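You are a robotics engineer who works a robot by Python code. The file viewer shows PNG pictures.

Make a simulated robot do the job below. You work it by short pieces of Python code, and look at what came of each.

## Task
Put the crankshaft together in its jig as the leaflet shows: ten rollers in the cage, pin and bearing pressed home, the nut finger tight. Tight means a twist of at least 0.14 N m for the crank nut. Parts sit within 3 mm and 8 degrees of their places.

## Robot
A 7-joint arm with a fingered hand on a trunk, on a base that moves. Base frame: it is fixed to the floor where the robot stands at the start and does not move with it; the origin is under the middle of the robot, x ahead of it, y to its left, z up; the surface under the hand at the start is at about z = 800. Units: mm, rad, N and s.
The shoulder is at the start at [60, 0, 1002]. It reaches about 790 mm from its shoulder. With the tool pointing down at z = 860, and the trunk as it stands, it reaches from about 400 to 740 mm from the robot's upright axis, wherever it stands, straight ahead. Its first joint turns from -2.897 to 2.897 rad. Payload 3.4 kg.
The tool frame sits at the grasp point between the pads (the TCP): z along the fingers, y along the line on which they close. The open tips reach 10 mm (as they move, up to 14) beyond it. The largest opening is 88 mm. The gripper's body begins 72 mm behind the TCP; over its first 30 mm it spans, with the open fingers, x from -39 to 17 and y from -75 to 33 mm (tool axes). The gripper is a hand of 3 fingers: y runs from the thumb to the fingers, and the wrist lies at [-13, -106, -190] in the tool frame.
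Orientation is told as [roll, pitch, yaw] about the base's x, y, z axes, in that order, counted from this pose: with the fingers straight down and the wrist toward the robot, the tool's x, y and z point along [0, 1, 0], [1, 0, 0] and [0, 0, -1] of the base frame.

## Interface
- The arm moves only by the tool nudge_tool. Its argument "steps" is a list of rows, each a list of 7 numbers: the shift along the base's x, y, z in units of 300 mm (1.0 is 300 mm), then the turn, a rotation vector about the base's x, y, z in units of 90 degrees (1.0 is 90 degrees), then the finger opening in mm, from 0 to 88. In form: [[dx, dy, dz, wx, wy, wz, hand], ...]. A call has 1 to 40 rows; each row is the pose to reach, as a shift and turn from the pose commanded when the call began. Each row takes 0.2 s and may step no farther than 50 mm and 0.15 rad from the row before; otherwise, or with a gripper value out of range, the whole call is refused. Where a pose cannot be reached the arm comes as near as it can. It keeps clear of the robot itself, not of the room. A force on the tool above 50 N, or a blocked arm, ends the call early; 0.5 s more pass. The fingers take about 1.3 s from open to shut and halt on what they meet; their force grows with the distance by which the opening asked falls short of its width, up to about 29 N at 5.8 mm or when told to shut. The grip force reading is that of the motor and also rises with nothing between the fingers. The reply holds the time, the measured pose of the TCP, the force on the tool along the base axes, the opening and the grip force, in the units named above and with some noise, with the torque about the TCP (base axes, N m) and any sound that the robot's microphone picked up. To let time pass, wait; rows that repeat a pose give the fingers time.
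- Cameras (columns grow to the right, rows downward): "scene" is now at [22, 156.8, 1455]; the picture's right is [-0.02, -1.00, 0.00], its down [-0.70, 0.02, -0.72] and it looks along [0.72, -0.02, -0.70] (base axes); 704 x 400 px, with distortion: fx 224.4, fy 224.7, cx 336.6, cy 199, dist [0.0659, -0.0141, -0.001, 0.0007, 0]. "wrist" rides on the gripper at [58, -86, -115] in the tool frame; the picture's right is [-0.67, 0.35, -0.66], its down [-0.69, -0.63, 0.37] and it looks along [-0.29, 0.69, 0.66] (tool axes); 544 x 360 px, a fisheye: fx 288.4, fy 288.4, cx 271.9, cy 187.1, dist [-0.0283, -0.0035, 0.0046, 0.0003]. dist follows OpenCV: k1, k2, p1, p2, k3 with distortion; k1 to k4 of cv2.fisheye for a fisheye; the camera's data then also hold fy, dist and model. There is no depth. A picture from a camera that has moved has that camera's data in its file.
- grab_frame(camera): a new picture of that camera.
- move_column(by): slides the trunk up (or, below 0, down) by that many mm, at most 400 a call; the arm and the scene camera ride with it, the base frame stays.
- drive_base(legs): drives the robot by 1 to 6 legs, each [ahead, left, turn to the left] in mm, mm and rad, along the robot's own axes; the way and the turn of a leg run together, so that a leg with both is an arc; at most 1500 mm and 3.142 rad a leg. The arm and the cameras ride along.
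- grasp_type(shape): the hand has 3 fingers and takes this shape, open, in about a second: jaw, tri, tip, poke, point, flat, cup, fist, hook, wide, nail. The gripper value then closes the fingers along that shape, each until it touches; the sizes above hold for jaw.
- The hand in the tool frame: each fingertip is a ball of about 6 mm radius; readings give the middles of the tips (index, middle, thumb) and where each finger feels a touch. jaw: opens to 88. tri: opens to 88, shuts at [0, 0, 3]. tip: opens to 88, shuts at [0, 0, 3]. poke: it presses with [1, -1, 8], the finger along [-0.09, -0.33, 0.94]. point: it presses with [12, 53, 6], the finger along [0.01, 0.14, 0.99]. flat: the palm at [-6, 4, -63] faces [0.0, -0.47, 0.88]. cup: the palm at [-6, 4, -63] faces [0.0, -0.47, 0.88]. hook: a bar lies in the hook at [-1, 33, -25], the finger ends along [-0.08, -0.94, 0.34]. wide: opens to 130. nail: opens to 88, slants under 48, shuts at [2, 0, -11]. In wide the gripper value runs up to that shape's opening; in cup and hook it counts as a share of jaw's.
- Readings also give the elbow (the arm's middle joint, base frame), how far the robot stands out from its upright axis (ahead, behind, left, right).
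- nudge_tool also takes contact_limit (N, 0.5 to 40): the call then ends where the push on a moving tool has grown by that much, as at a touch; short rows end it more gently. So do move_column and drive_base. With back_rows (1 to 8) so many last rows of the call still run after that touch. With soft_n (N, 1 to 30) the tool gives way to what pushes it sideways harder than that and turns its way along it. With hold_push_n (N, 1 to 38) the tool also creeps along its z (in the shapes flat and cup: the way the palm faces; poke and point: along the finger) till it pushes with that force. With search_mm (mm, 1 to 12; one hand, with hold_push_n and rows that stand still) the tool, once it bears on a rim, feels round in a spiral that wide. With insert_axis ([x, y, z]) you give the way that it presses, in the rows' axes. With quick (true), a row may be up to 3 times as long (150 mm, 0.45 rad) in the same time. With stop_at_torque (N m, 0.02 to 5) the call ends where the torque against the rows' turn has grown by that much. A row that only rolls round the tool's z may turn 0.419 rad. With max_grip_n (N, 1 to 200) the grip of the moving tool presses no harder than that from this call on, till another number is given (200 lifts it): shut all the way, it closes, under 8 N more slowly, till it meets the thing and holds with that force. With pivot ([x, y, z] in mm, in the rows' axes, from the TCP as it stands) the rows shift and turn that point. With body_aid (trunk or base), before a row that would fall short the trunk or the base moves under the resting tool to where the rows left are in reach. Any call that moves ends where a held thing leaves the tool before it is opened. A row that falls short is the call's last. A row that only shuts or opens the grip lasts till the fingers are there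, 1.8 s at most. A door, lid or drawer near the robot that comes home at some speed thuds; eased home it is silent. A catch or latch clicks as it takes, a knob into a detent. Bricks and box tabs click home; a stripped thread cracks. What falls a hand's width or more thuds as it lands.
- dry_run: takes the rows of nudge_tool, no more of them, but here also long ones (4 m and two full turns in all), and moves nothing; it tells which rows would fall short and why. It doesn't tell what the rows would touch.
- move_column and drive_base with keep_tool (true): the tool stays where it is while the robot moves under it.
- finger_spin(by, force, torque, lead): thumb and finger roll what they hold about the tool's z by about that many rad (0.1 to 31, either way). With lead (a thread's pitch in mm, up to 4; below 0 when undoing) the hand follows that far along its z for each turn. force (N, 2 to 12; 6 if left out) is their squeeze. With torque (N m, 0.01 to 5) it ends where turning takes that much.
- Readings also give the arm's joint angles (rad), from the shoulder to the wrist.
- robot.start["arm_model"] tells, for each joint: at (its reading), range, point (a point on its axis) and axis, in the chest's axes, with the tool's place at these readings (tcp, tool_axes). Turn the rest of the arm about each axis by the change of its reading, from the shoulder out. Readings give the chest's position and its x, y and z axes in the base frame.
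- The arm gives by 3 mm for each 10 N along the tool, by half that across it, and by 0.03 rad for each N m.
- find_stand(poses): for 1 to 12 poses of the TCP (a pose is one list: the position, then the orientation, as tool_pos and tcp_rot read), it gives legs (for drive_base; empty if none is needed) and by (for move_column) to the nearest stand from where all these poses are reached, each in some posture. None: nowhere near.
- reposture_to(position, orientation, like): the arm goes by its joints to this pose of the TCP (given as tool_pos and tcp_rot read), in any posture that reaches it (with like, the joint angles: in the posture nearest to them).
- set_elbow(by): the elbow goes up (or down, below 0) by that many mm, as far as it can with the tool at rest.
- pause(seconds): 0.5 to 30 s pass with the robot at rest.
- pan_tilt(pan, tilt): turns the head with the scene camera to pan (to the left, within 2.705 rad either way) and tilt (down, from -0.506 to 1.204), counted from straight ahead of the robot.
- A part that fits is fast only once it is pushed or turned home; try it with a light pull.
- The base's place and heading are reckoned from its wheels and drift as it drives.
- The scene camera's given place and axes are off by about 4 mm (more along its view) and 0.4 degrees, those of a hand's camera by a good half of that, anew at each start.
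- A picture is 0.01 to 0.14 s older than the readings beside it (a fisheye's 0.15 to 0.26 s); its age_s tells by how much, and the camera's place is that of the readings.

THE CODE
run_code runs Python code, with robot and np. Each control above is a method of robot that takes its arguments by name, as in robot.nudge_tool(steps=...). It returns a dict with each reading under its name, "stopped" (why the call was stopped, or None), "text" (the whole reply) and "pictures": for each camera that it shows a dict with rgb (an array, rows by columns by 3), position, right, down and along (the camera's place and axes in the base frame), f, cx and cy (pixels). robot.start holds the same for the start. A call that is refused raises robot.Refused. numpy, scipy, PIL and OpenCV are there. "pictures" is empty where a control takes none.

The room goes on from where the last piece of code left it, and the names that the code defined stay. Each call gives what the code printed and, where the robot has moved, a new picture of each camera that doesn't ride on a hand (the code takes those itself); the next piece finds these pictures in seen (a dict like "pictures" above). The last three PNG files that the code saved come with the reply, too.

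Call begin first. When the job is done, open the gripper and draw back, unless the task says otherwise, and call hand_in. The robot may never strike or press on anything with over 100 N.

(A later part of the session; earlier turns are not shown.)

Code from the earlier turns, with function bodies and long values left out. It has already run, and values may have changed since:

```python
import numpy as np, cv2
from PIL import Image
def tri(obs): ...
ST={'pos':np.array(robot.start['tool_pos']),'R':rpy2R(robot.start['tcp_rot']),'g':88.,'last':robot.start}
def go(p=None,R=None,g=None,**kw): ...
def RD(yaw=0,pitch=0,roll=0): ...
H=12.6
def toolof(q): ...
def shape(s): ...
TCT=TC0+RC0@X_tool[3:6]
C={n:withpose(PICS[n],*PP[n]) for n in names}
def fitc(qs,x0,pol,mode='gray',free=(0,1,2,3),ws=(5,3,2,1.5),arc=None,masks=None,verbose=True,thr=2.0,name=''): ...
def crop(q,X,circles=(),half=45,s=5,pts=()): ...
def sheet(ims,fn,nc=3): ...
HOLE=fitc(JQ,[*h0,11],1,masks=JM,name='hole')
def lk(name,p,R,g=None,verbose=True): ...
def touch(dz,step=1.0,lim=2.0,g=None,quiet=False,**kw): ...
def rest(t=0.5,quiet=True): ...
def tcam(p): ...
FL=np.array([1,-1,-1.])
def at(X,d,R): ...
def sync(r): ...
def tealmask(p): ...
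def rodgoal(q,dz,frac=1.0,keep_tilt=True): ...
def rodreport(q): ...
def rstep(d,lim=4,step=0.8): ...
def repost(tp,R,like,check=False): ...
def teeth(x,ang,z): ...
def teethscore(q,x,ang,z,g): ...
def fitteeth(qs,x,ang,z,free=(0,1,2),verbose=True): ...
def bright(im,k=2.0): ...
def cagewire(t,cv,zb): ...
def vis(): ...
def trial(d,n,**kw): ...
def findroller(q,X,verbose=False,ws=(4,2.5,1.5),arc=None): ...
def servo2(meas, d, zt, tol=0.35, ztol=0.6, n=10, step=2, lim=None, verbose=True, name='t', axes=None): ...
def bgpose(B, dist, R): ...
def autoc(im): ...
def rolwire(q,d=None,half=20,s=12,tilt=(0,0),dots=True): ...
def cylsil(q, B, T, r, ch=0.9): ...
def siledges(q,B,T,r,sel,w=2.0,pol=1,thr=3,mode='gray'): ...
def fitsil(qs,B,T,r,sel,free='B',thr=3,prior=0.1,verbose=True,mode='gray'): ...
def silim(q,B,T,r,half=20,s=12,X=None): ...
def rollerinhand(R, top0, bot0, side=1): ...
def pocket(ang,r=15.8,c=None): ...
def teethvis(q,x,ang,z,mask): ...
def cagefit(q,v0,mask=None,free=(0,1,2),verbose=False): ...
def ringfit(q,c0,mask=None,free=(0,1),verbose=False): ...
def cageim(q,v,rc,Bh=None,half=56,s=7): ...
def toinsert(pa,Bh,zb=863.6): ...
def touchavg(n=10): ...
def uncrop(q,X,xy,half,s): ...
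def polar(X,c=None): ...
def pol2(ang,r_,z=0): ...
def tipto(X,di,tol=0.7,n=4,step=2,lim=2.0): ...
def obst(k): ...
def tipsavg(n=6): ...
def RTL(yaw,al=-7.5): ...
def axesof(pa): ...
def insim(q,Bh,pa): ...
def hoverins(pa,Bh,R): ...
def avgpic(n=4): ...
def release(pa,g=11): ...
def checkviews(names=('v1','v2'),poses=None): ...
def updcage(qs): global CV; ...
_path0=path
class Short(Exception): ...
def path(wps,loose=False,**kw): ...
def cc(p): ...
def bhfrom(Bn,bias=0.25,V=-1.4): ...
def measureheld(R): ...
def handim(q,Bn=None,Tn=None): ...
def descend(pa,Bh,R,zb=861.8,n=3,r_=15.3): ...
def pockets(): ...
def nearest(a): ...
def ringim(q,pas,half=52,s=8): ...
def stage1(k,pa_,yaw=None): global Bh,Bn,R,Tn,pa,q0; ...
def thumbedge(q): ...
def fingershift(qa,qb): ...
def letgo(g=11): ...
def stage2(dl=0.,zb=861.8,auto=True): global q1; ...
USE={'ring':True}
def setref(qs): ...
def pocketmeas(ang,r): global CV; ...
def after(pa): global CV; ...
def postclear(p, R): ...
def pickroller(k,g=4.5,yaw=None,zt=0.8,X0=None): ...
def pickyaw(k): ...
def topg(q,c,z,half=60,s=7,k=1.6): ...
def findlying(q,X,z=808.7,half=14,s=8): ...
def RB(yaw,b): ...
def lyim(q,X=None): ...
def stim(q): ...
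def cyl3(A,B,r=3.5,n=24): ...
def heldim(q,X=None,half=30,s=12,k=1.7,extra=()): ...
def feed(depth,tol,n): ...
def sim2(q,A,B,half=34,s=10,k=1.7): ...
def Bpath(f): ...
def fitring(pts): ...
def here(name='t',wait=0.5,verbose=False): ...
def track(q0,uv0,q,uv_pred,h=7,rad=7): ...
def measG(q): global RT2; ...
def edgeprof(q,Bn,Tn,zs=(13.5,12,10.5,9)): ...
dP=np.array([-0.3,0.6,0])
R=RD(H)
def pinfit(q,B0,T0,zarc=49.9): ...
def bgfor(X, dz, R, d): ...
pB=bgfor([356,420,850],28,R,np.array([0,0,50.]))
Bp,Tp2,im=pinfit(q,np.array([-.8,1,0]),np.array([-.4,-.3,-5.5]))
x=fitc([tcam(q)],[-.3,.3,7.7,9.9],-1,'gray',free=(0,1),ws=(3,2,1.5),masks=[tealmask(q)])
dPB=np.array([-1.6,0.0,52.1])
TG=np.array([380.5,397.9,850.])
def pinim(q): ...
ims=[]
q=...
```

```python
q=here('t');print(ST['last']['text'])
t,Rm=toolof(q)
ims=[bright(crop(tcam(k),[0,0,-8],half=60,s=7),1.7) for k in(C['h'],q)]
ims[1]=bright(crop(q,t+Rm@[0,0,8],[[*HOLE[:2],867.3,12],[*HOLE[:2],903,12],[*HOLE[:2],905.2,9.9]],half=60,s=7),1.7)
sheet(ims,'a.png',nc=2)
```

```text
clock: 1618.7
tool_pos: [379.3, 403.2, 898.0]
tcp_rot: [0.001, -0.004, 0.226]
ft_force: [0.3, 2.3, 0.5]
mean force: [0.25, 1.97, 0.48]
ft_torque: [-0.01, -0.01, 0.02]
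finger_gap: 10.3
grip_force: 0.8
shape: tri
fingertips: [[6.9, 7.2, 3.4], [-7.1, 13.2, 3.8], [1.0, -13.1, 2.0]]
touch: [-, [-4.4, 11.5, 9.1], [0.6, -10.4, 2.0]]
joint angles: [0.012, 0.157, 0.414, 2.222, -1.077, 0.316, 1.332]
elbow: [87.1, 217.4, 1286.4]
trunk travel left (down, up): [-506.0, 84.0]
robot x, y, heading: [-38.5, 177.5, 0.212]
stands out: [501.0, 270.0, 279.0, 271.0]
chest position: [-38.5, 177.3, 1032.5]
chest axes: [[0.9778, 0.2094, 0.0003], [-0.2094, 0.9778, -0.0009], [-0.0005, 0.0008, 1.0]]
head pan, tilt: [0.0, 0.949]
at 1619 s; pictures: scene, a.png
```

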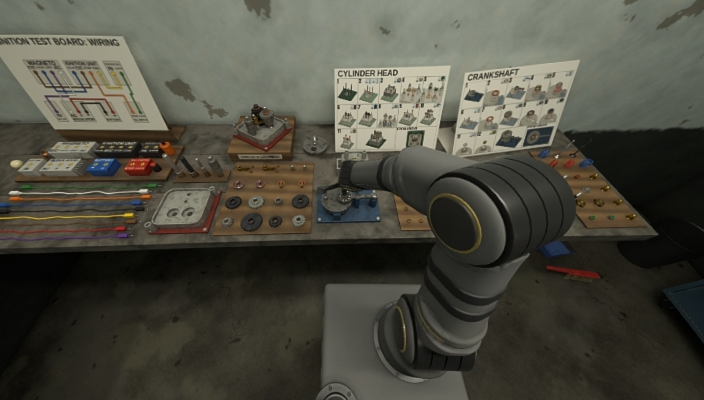

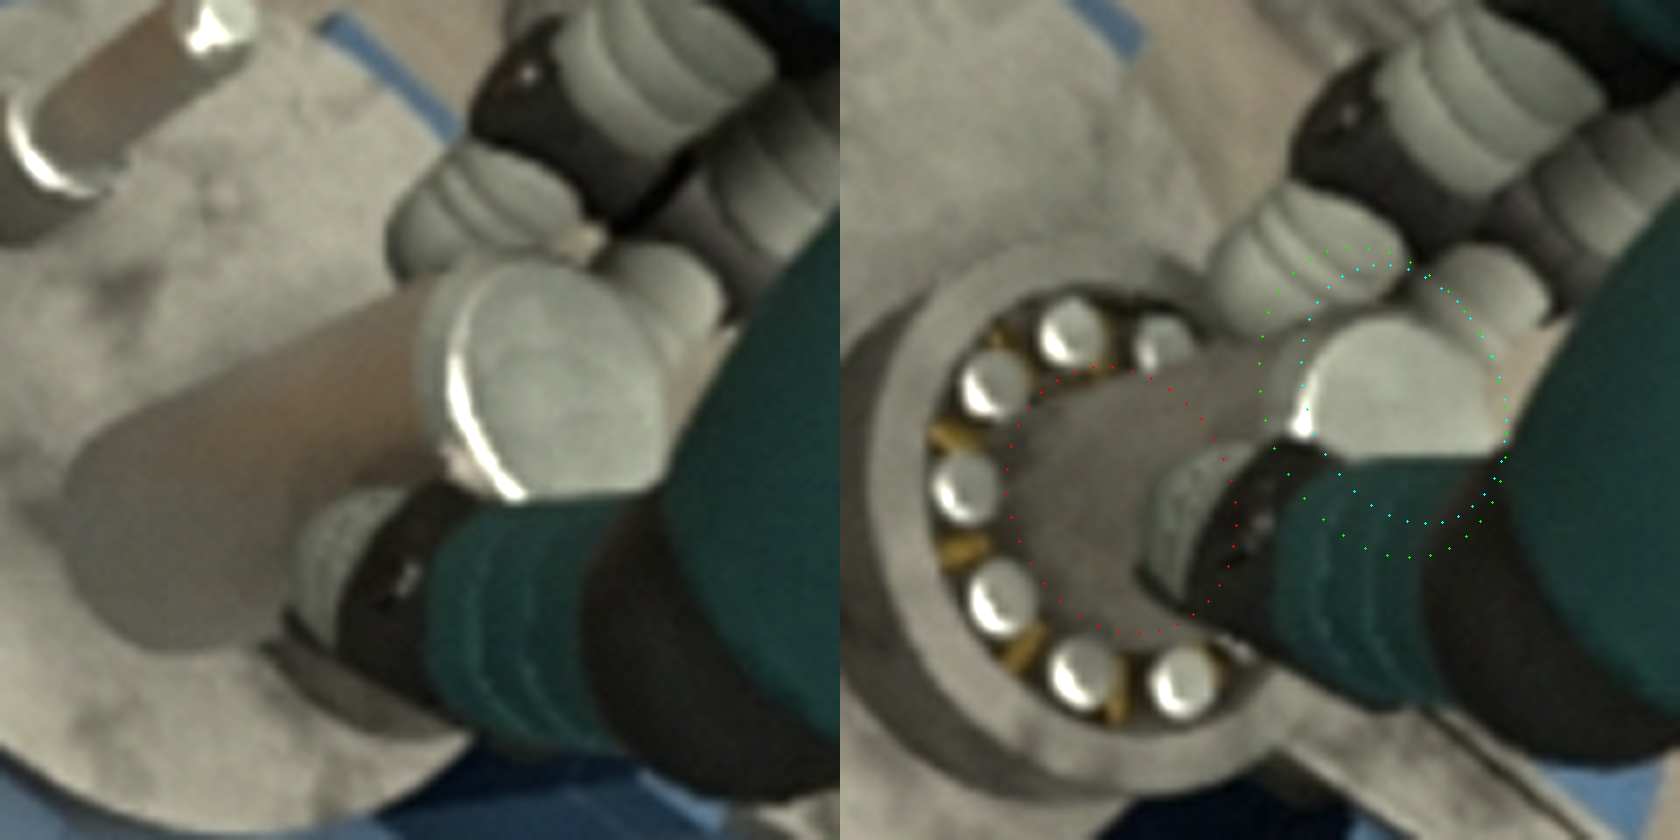

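```python
r=go(None,None,44,hold=3);print(r.get('sound'))
go(ST['pos']+[0,0,35],quiet=True,step=6)
def pinviews():
    qa=lk('p1',[385,385,935],RD(H));qb=lk('p2',[430,365,940],RD(H));qc=lk('p3',[405,400,935],RD(50));return [qa,qb,qc]
qs=pinviews()
sheet([bright(crop(q,[*HOLE[:2],885],[[*HOLE[:2],867.3,12],[*HOLE[:2],905,9.9],[*HOLE[:2],890,9.9]],half=60,s=5),1.6) for q in qs],'a.png',nc=3)
```

```text
stopped=None | clock=1620.8 | tool_pos=[379.1, 402.7, 897.8] | tcp_rot=[0.001, -0.002, 0.226] | ft_force=[-0.3, -0.6, -1.3] | ft_torque=[0.01, 0.0, 0.01] | finger_gap=43.5 | grip_force=0.0 {'mean force': [0.19, 0.33, 0.12], "joints allow a turn about the tool's z of": [3.142, -0.175]}
None
loc 564 [-1.56  -1.081  1.237  0.498 -0.432  0.289] 0.13
loc 638 [-0.689 -0.159  0.818  0.099 -0.118 -0.056] 0.13
loc 193 [-0.743 -2.884 -0.155 -0.346  0.503  0.26 ] 0.18
at 1628 s; pictures: scene, a.png
```

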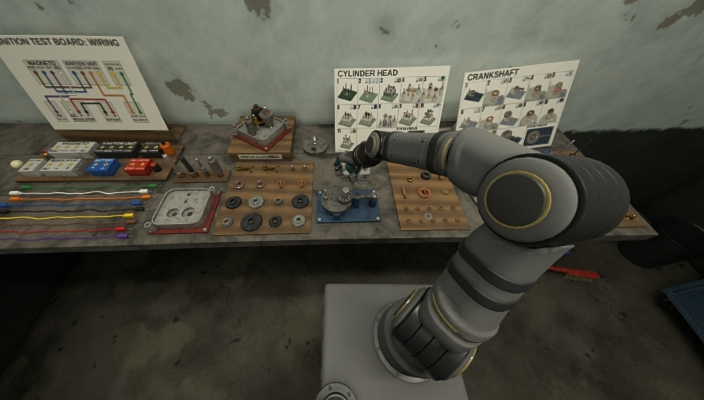

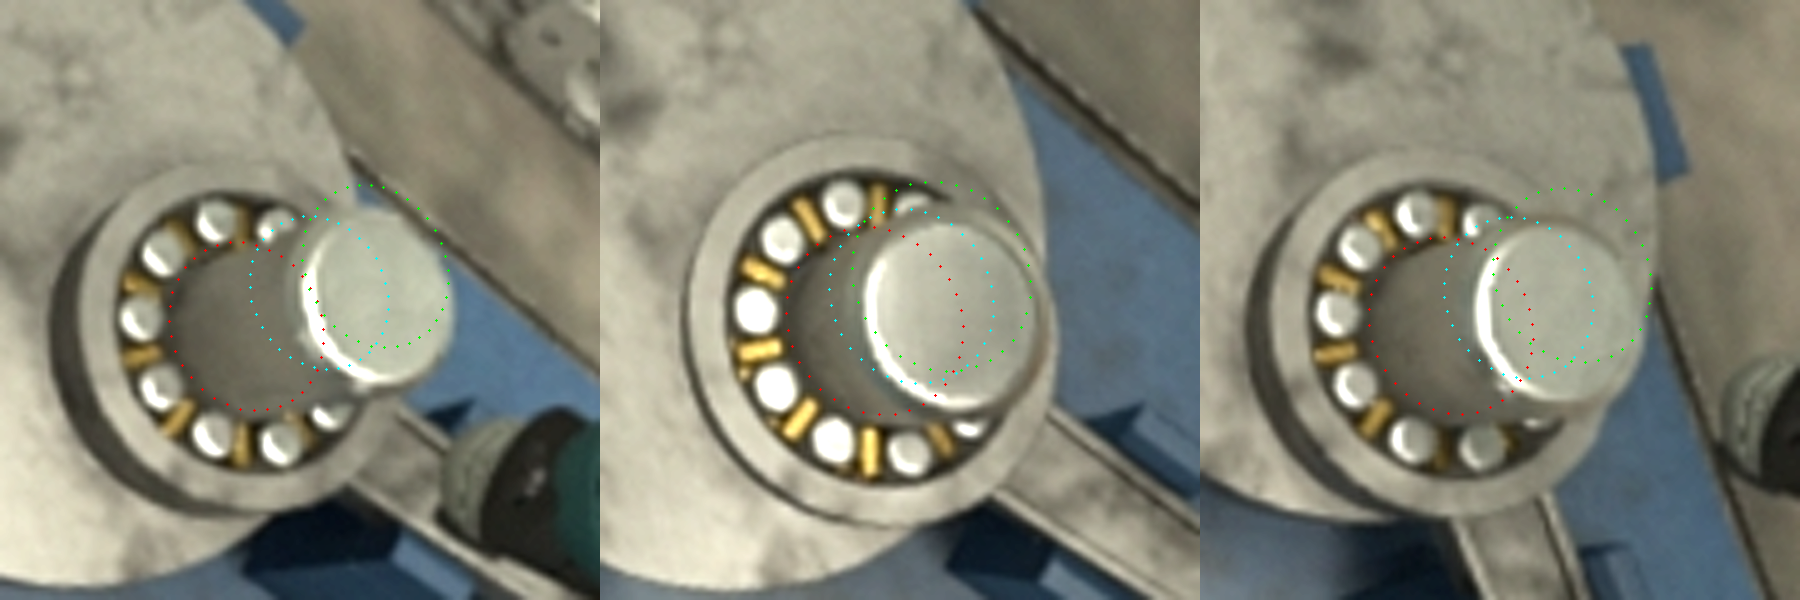

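```python
def pintop(qs,x0):
    return fitc(qs,x0,-1,'gray',free=(0,1,2),ws=(4,3,2,1.5),masks=[tealmask(q) for q in qs])
Xc=[*HOLE[:2],885]
obs=[(q,uncrop(q,Xc,xy,60,5)) for q,xy in zip(qs,[(380,297),(352,317),(358,312)])]
T,res=tri(obs);print(T,res)
x=pintop(qs,[*T,9.9]);print(x[:2]-HOLE[:2],[ringfit(q,USE['rc']).round(2) for q in qs])
sheet([bright(crop(q,x,[x],half=40,s=7),1.6) for q in qs],'a.png',nc=3)
```

```text
[379.481 394.195 902.383] [array([0. , 0.6]), array([-0.1, -0.6]), array([ 0.1, -0.1])]
 [379.666 394.108 901.108   9.9  ] n 188 med 0.26
[-0.95  -3.858] [array([380.11, 397.37, 867.3 ]), array([380.06, 397.28, 867.3 ]), array([380.12, 397.34, 867.3 ])]
at 1628 s; pictures: a.png
```

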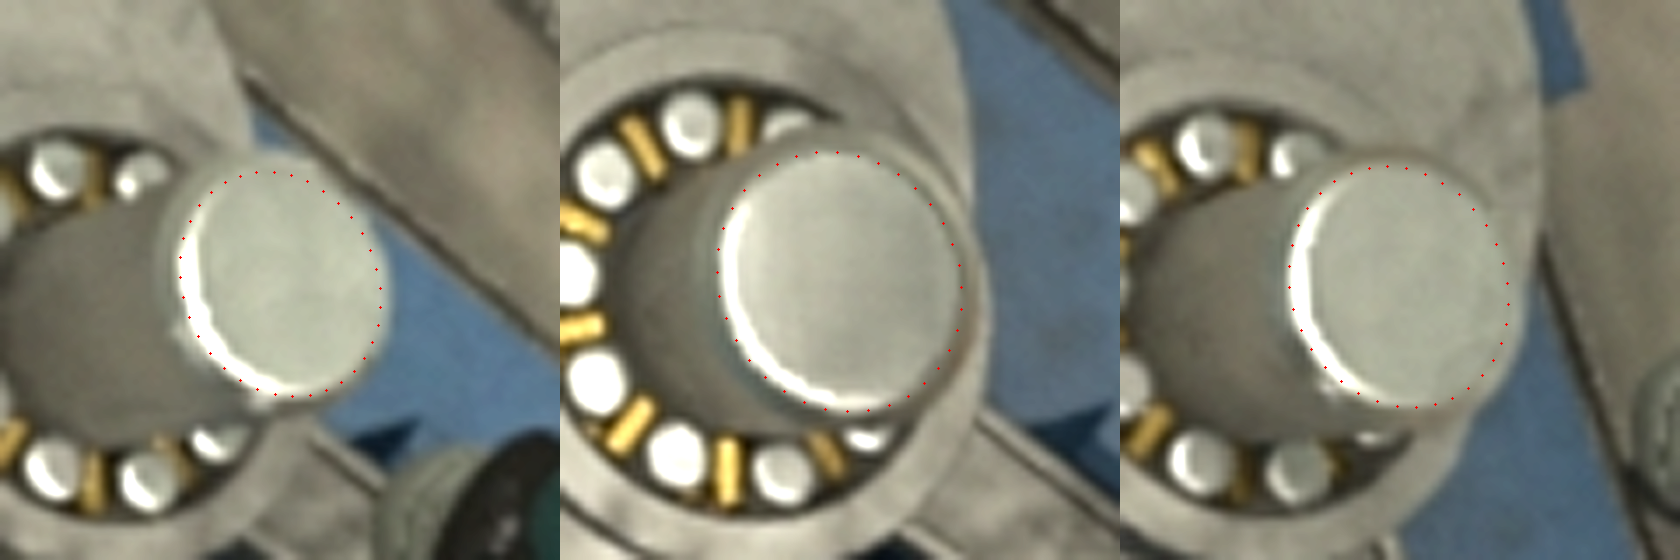

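```python
R=RD(72);TG=np.array([*HOLE[:2],850.])
go(at([*TG[:2],925],dP,R),R,46,quiet=True,step=15)
q,X,e,ok=servo2(lambda q:TG,np.array([-.3,0.3,0]),894,tol=0.5,ztol=1,n=8,step=4,lim=3.)
ims=[]
for g in(30,25,21):
    r=go(None,None,g,max_grip_n=4,hold=3,quiet=True);q=here('t');print(g,ST['last']['finger_gap'],ST['last'].get('touch'),ST['last']['mean force'],r.get('sound'))
    ims.append(bright(crop(q,[*HOLE[:2],890],[[*HOLE[:2],901.5,9.9],[*HOLE[:2],890,9.9]],half=55,s=5),1.6))
sheet(ims,'a.png',nc=3)
```

```text
err [ -1.4   -0.77 -29.85];  err [ 0.16 -0.31  0.41]; ok
30 31.1 None [-0.05, 0.23, -0.17] None
25 24.7 None [-0.2, 0.06, 0.48] None
21 19.9 [[4.5, 10.7, 3.7], [-6.4, 11.7, 3.5], [0.2, -10.7, 2.1]] [0.03, 0.28, 0.12] None
at 1638 s; pictures: scene, a.png
```

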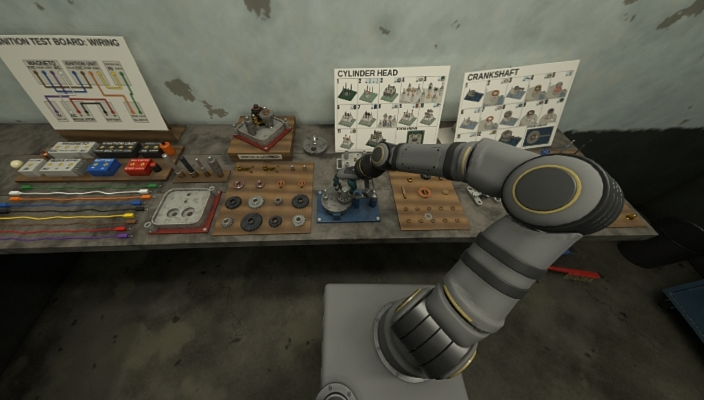

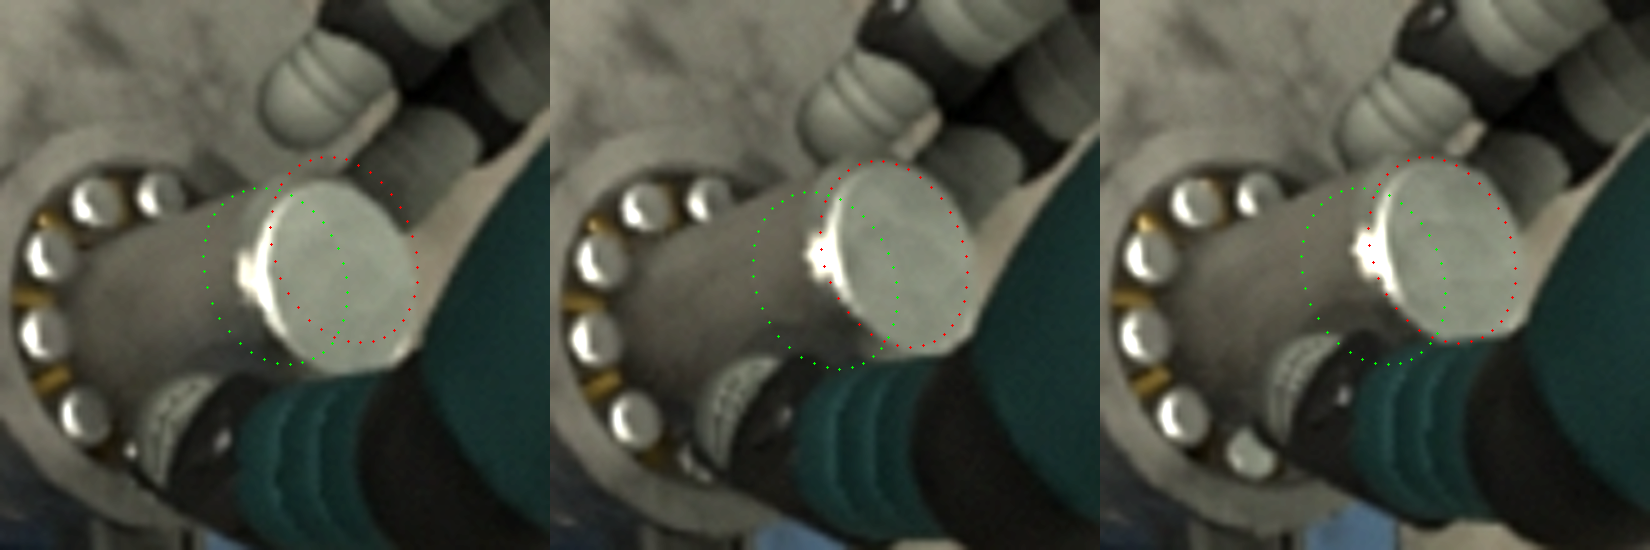

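```python
go(None,None,46,quiet=True,hold=2);go(ST['pos']+[0,0,40],quiet=True,step=8)
R=RD(H);go(at([*TG[:2],935],[0,0,0],R),R,None,quiet=True)
qs=[here('p1'),lk('p2',[430,365,940],RD(H))];x=pintop(qs,[*HOLE[:2],902,9.9]);print(x[:2]-HOLE[:2])
shape('tip');go([*TG[:2],930],R,0,quiet=True,max_grip_n=6,hold=3);r=rest(.5);print(r['fingertips'])
dT=np.array([0.2,-0.3,10.]);PT=x[:3].copy()
q,X,e,ok=servo2(lambda q:PT,dT,PT[2]+14,tol=0.6,ztol=1.2,n=5,step=4,lim=3.)
r=touch(7,step=1,lim=3.);q=here('t');t,Rm=toolof(q);print(t,ST['last'].get('touch'),ST['last']['mean force'])
def pim(q):return bright(crop(q,[*HOLE[:2],895],[[*HOLE[:2],902,9.9],[*HOLE[:2],890,9.9]],half=55,s=6),1.6)
sheet([pim(q)],'a.png',nc=1)
```

```text
loc 622 [-0.18  -0.977 -0.016 -0.857 -0.113  0.599] 0.12
 [381.199 397.523 901.137   9.9  ] n 129 med 0.23
[ 0.583 -0.443]
[[0.0, 21.1, 3.2], [-6.4, -2.7, -40.6], [-0.2, -23.4, 1.7]]
  err [ -0.32  -1.53 -12.46];  err [ 0.53  0.33 -1.32];  err [-0.73  0.63 -0.8 ];  err [-0.25  0.12 -0.5 ]; ok
stopped=stopped in row 7: the force on the tool changed by as much as was asked; the commanded pose now lies on the row's line, as far along as the tool got | clock=1655.9 | tool_pos=[381.7, 399.5, 910.5] | tcp_rot=[0.0, -0.002, 0.221] | ft_force=[-0.3, 0.2, -0.5] | ft_torque=[0.01, -0.03, -0.01] | finger_gap=0.0 | grip_force=5.8 {"joints allow a turn about the tool's z of": [2.967, 0.0], 'stopped in row 7': "the force on the tool changed by as much as was asked; the commanded pose now lies on the row's line, as far along as the tool got"}
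stopped=stopped in row 7: the force on the tool changed by as much as was asked; the commanded pose now lies on the row's line, as far along as the tool got | clock=1655.9 | tool_pos=[381.7, 399.5, 910.5] | tcp_rot=[0.0, -0.002, 0.221] | ft_force=[-0.3, 0.2, -0.5] | ft_torque=[0.01, -0.03, -0.01] | finger_gap=0.0 | grip_force=5.8 {"joints allow a turn about the tool's z of": [2.967, 0.0], 'stopped in row 7': "the force on the tool changed by as much as was asked; the commanded pose now lies on the row's line, as far along as the tool got"}
[382.138 396.998 911.214] None [-0.32, 0.16, 0.02]
at 1656 s; pictures: scene, a.png
```

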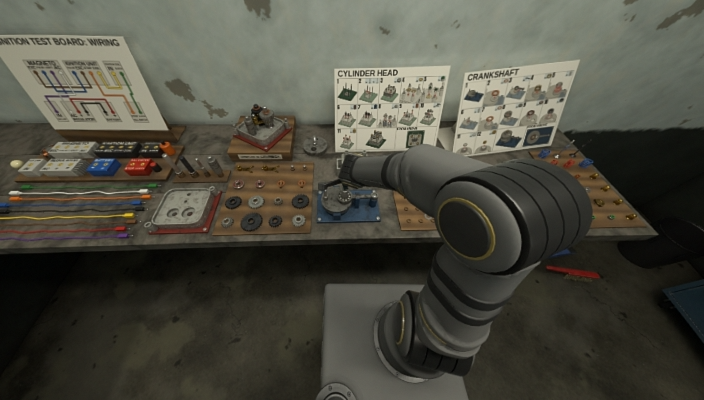

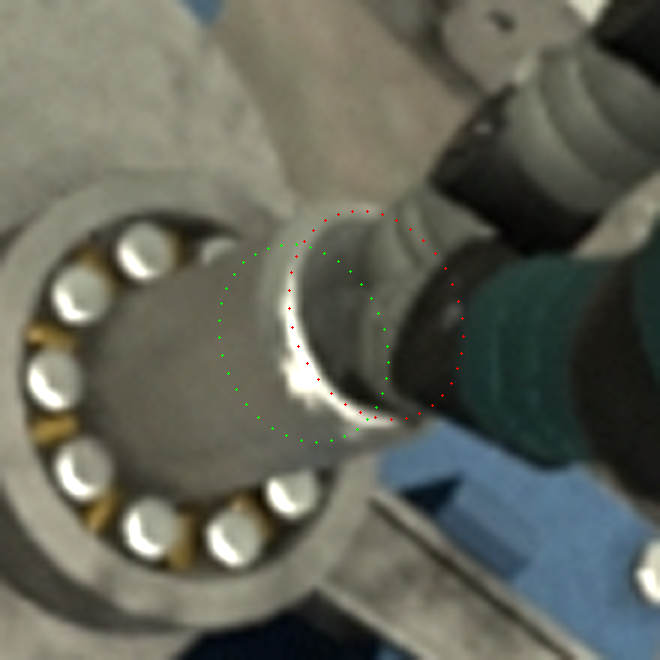

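```python
def press(F,rows=12,g=None):
    r=go(None,None,g,hold_push_n=F,hold=rows,quiet=True);r2=rest(0.5);q=here('t');t,Rm=toolof(q)
    print(F,'tcp',t.round(1),'force',r2['mean force'],'tq',r2['ft_torque'],'touch',r2.get('touch'),'tips',r2['fingertips'][0],r2['fingertips'][2],{k:v for k,v in r.items() if 'sound' in k or 'heard' in k or 'push' in k});return q,t
ims=[]
for F in(6,12,20):
    q,t=press(F);ims.append(pim(q))
    if t[2]<904:break
sheet(ims,'a.png',nc=len(ims))
```

```text
6 tcp [381.1 397.  904.2] force [-0.31, 0.09, 4.94] tq [0.0, 0.05, 0.0] touch None tips [3.4, 0.7, 3.4] [-0.8, -3.7, 1.5] {}
12 tcp [381.  397.9 902.8] force [-1.66, 1.1, 10.63] tq [0.0, 0.03, -0.01] touch [None, None, [0.9, -3.8, 6.9]] tips [3.4, 0.7, 3.4] [-1.3, -2.3, 2.5] {}
at 1664 s; pictures: scene, a.png
```

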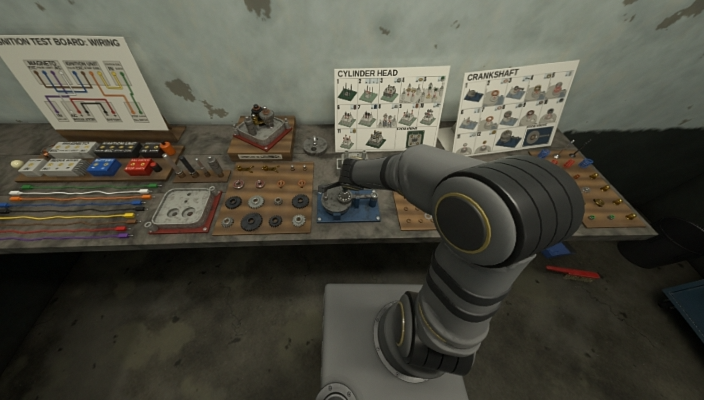

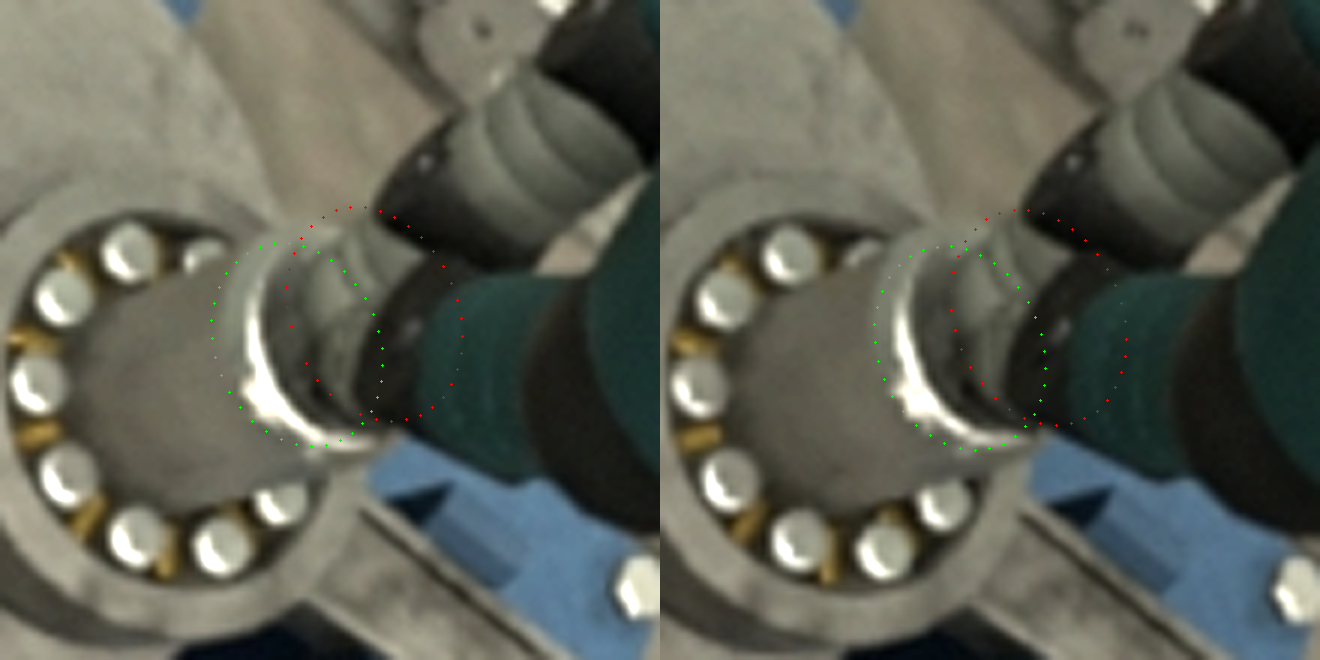

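```python
ims=[]
for F in(18,25,32):
    q,t=press(F);ims.append(pim(q));print(ST['last']['text'].count('sound'))
sheet(ims,'a.png',nc=len(ims)) if False else sheet([cv2.resize(i,None,fx=.85,fy=.85) for i in ims],'a.png',nc=3)
```

```text
18 tcp [380.5 398.  898.7] force [-2.64, 0.97, 15.83] tq [0.06, 0.11, -0.01] touch [None, None, [1.7, -4.0, 7.3]] tips [3.4, 0.7, 3.4] [-1.3, -2.3, 2.5] {'heard': 'snap'}
0
25 tcp [380.5 398.1 898.6] force [-3.84, 0.13, 25.75] tq [0.03, 0.09, 0.01] touch [[4.3, 1.8, 6.0], None, [0.9, -4.8, 8.5]] tips [3.4, 0.7, 3.4] [-1.3, -2.3, 2.5] {}
0
32 tcp [380.5 398.2 898.5] force [-4.6, -0.7, 31.78] tq [0.05, 0.16, -0.06] touch [[4.5, 2.3, 6.7], None, [1.4, -4.2, 8.3]] tips [3.4, 0.7, 3.4] [-1.3, -2.3, 2.5] {}
0
at 1676 s; pictures: scene, a.png
```

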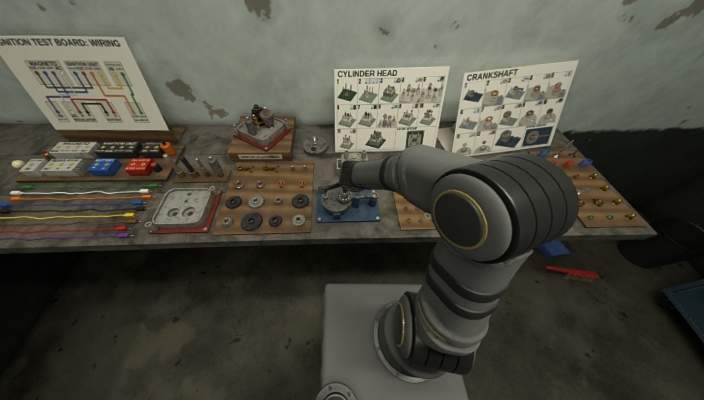

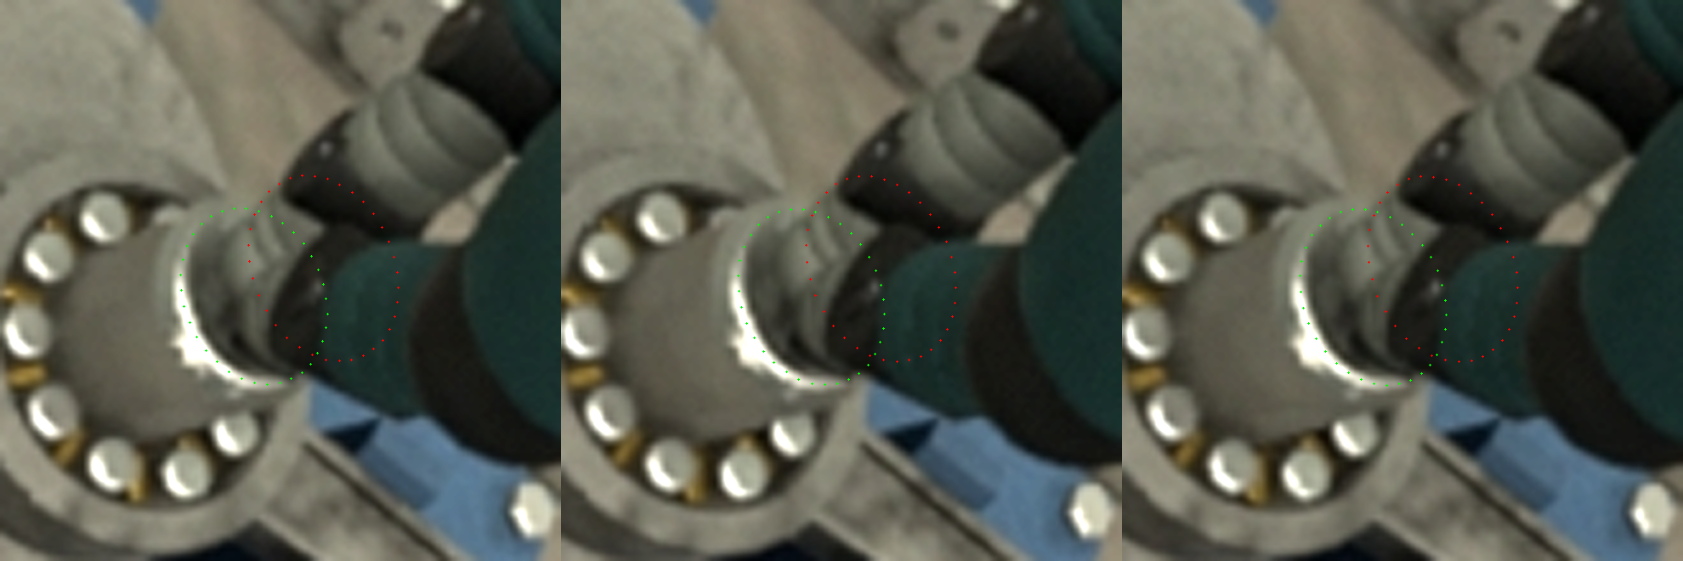

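```python
def liftoff(dz=30,step=3):
    r=_path0([(ST['pos']+[0,0,dz],None,None)],step=step,quiet=True);r=rest(0.5);print('after lift',r['tool_pos'],r['mean force']);sync(r)
liftoff(40)
go(None,None,30,quiet=True)
qs=pinviews();x=pintop(qs,[*HOLE[:2],888.5,9.9]);PT=x[:3].copy();print(x[:2]-HOLE[:2],[ringfit(q,np.r_[HOLE[:2],867.3]).round(2) for q in qs])
sheet([bright(crop(q,[*HOLE[:2],875],[x],half=56,s=5),1.6) for q in qs],'a.png',nc=3)
go([480,130,940],RD(H),quiet=True,step=30)
qa=lk('w1',[535,105,900],RD(H));qb=lk('w2',[510,122,860],RD(H));qc=lk('w3',[500,140,860],RD(60))
W2=fitc([qa,qb,qc],[498,122.3,814.8,21.7],1,'blue',ws=(4,3,2,1.5),masks=[tealmask(q) for q in(qa,qb,qc)],thr=2) 
sheet([bright(crop(q,W2,[W2],half=60,s=4),1.4) for q in(qa,qb,qc)],'b.png',nc=3)
```

```text
after lift [380.4, 400.8, 928.4] [-0.22, -0.27, 0.34]
loc 585 [-1.169 -0.281 -0.004  0.537  0.083  0.026] 0.14
loc 677 [ 1.334  0.845  0.547  0.509 -0.132 -0.051] 0.13
loc 201 [-0.414 -1.127  1.398 -0.14  -0.188 -0.568] 0.21
 [380.307 397.754 888.814   9.9  ] n 189 med 0.19
[-0.308 -0.212] [array([380.22, 397.36, 867.3 ]), array([380.22, 397.3 , 867.3 ]), array([380.31, 397.39, 867.3 ])]
loc 514 [ 0.332  0.531  0.331 -0.28   0.002  0.81 ] 0.15
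loc 434 [ 1.164  1.499  0.582 -0.099  0.532  0.844] 0.2
loc 486 [ 0.346 -1.898  1.018  0.244 -0.369  0.626] 0.19
 [497.305 123.089 812.102  22.407] n 86 med 0.45
at 1694 s; pictures: scene, a.png, b.png
```

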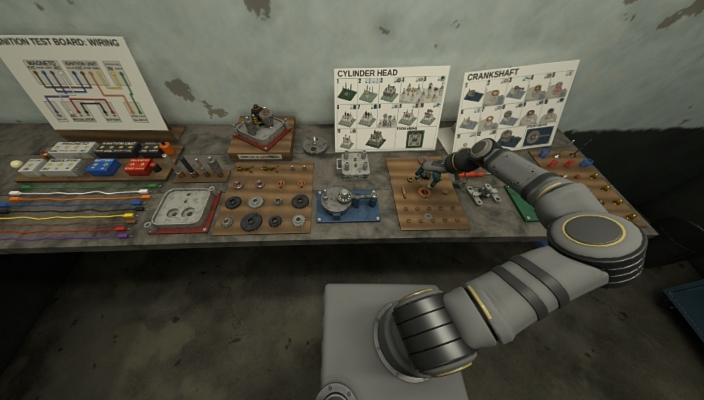

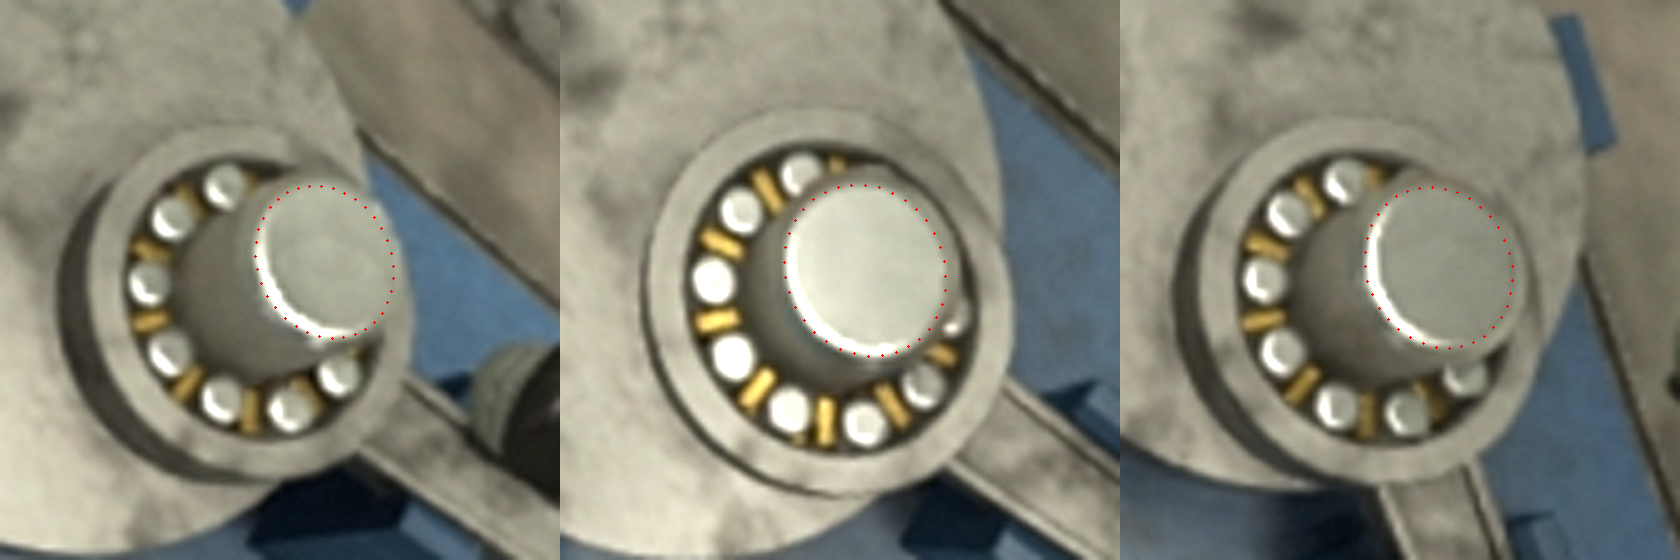

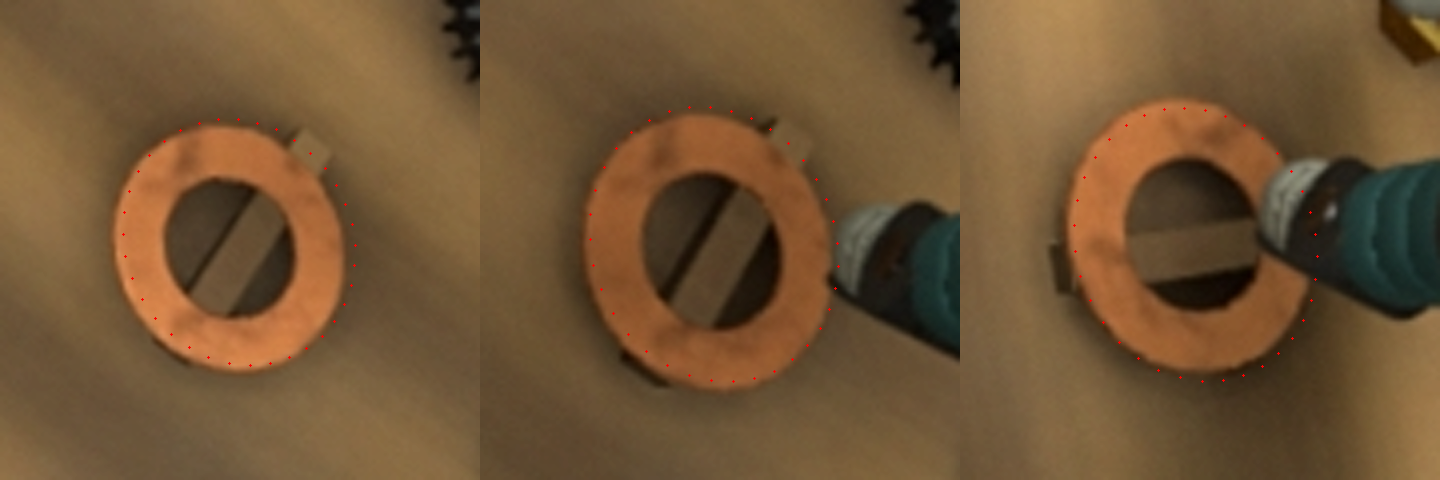

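```python
qs=[qa,qb,qc];ms=[tealmask(q) for q in qs]
W2=fitc(qs,[498,122.3,814.6,21.7],-1,'red',ws=(5,3,2,1.5),masks=ms,thr=3)
W2i=fitc(qs,[*W2[:3],12.5],1,'red',ws=(4,3,2,1.5),masks=ms,thr=3)
sheet([bright(crop(q,W2,[W2,W2i],half=60,s=4),1.4) for q in qs],'b.png',nc=3)
Image.fromarray(topg(qa,[498,122],813.2,half=40,s=9)).save('a.png')
```

```text
[493.916 123.777 815.525  21.791] n 206 med 0.13
 [493.864 123.811 815.473  12.32 ] n 208 med 0.13
at 1694 s; pictures: b.png, a.png
```

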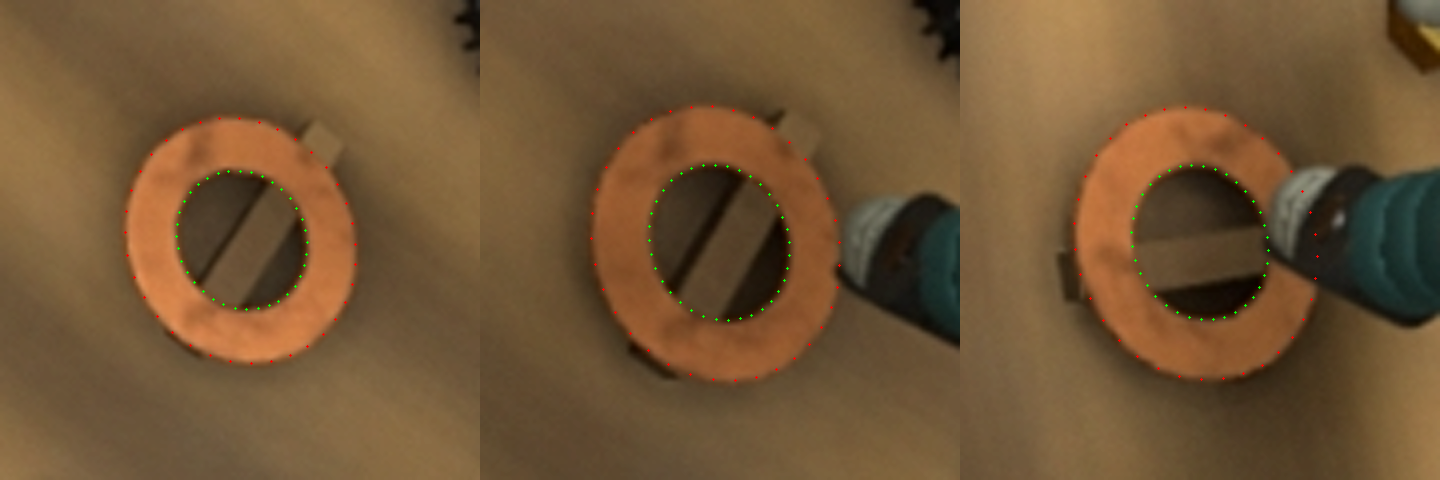

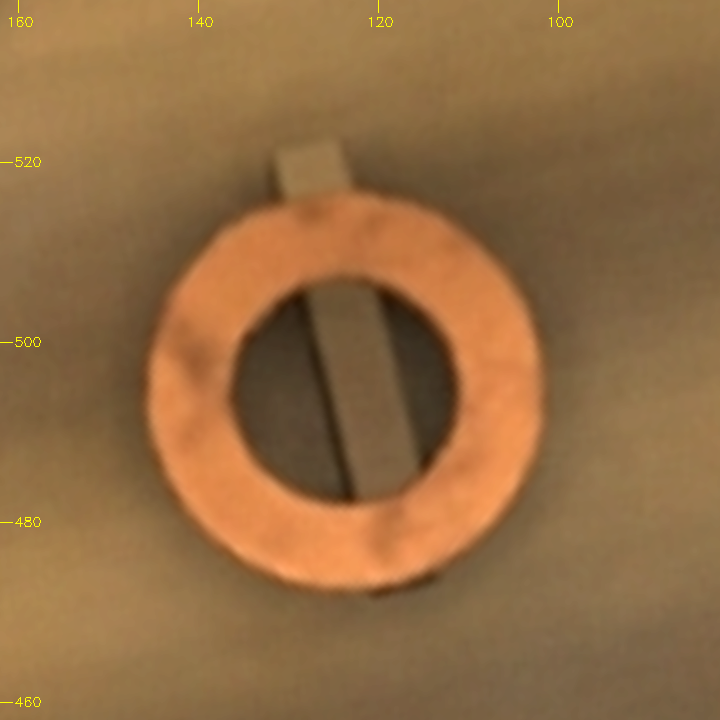

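```python
go(ST['pos']+[0,0,40],quiet=True);shape('nail')
W2=np.array([493.9,123.8,815.0,21.75]);R=RD(H+80);dW=np.array([1.1,-0.8,-6.4])
path([(at([*W2[:2],880],dW,R),R,48),(at([*W2[:2],838],dW,R),R,48)],quiet=True,step=20,astep=0.1);r=rest(0.5);print(r['fingertips'],r['finger_gap'],r['joint angles'])
def findW(q,z=815.0,X0=None):
    X0=W2 if X0 is None else X0;m=[tealmask(q)]
    a=fitc([q],[*X0[:2],z,21.75],-1,'red',free=(0,1),ws=(4,2.5,1.5),masks=m,thr=3,verbose=False);return a
q=here('t');print(findW(q),q['nloc'])
q,X,e,ok=servo2(findW,dW,818,tol=0.6,ztol=1,n=6,step=4,lim=3.)
def wim(q,X):
    t,Rm=toolof(q);f=np.array(ST['last']['fingertips']);return bright(crop(q,X,[[*X[:3],21.75],[*X[:3],12.4]],half=75,s=4,pts=[t+Rm@f[0],t+Rm@f[2]]),1.5)
sheet([wim(q,X)],'a.png',nc=1)
```

```text
[[0.1, 29.1, -10.3], [-6.7, -2.9, -38.4], [0.2, -30.7, -11.1]] 48.3 [1.105, 1.321, 1.168, 1.136, -0.501, 1.319, -1.648]
[493.698 124.326 815.     21.75 ] 63
  err [  1.97   1.51 -14.49];  err [-0.4   0.06 -0.17]; ok
at 1701 s; pictures: scene, a.png
```

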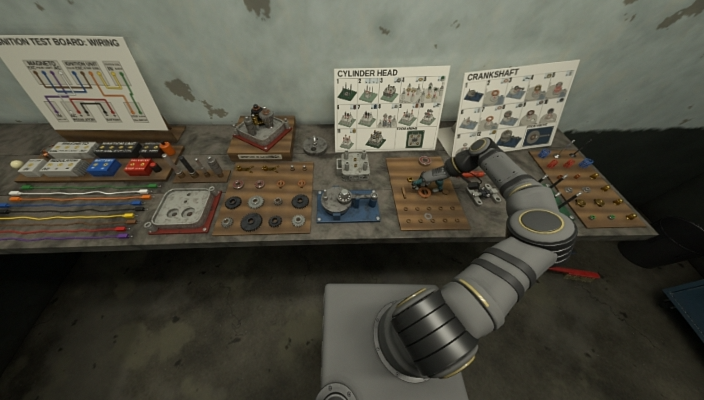

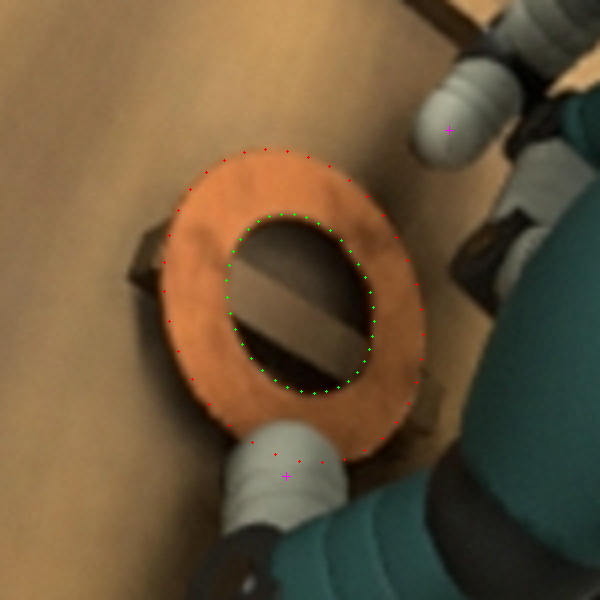

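```python
dW0=np.array([0.8,-0.8,-6.4])
q,X,e,ok=servo2(findW,dW0,812.8,tol=0.45,ztol=0.8,n=8,step=2,lim=2.5)
q,X,e,ok=servo2(findW,dW0,808.6,tol=1.0,ztol=0.5,n=6,step=1.5,lim=2.5);ims=[wim(q,X)]
if ok:
    go(None,None,28,max_grip_n=4,hold=6,quiet=True);tipsavg(2);q=here('t');ims.append(wim(q,X))
    go(ST['pos']+[0,0,16],quiet=True,step=4);tipsavg(2);q=here('t');t,Rm=toolof(q);ims.append(wim(q,t+Rm@dW))
sheet(ims,'a.png',nc=3)
```

```text
err [-0.87 -0.44 -4.94];  err [-0.91 -0.75  1.09];  err [ 0.22 -0.43  0.25];  err [ 0.3   0.94 -0.03];  err [-0.72  0.9  -0.41];  err [-0.39 -0.35  0.12];  err [-0.05  0.72 -0.63];  err [-0.18 -1.33  0.5 ];  err [0.09 0.65 0.35]; not reached
  err [ 0.06  0.74 -3.98];  err [ 0.17 -1.93  0.04];  err [-0.26  0.08  0.1 ]; ok
tips [[0.6, 24.2, -10.1], [0.9, -26.8, -10.8]] touch [[1.2, 21.6, -5.0], [1.2, -21.6, -6.1]] gap 37.2 grip 4.5
tips [[0.6, 24.2, -10.1], [0.9, -26.8, -10.8]] touch [[0.2, 20.8, -5.2], [2.0, -22.2, -5.0]] gap 36.6 grip 3.5
at 1720 s; pictures: scene, a.png
```

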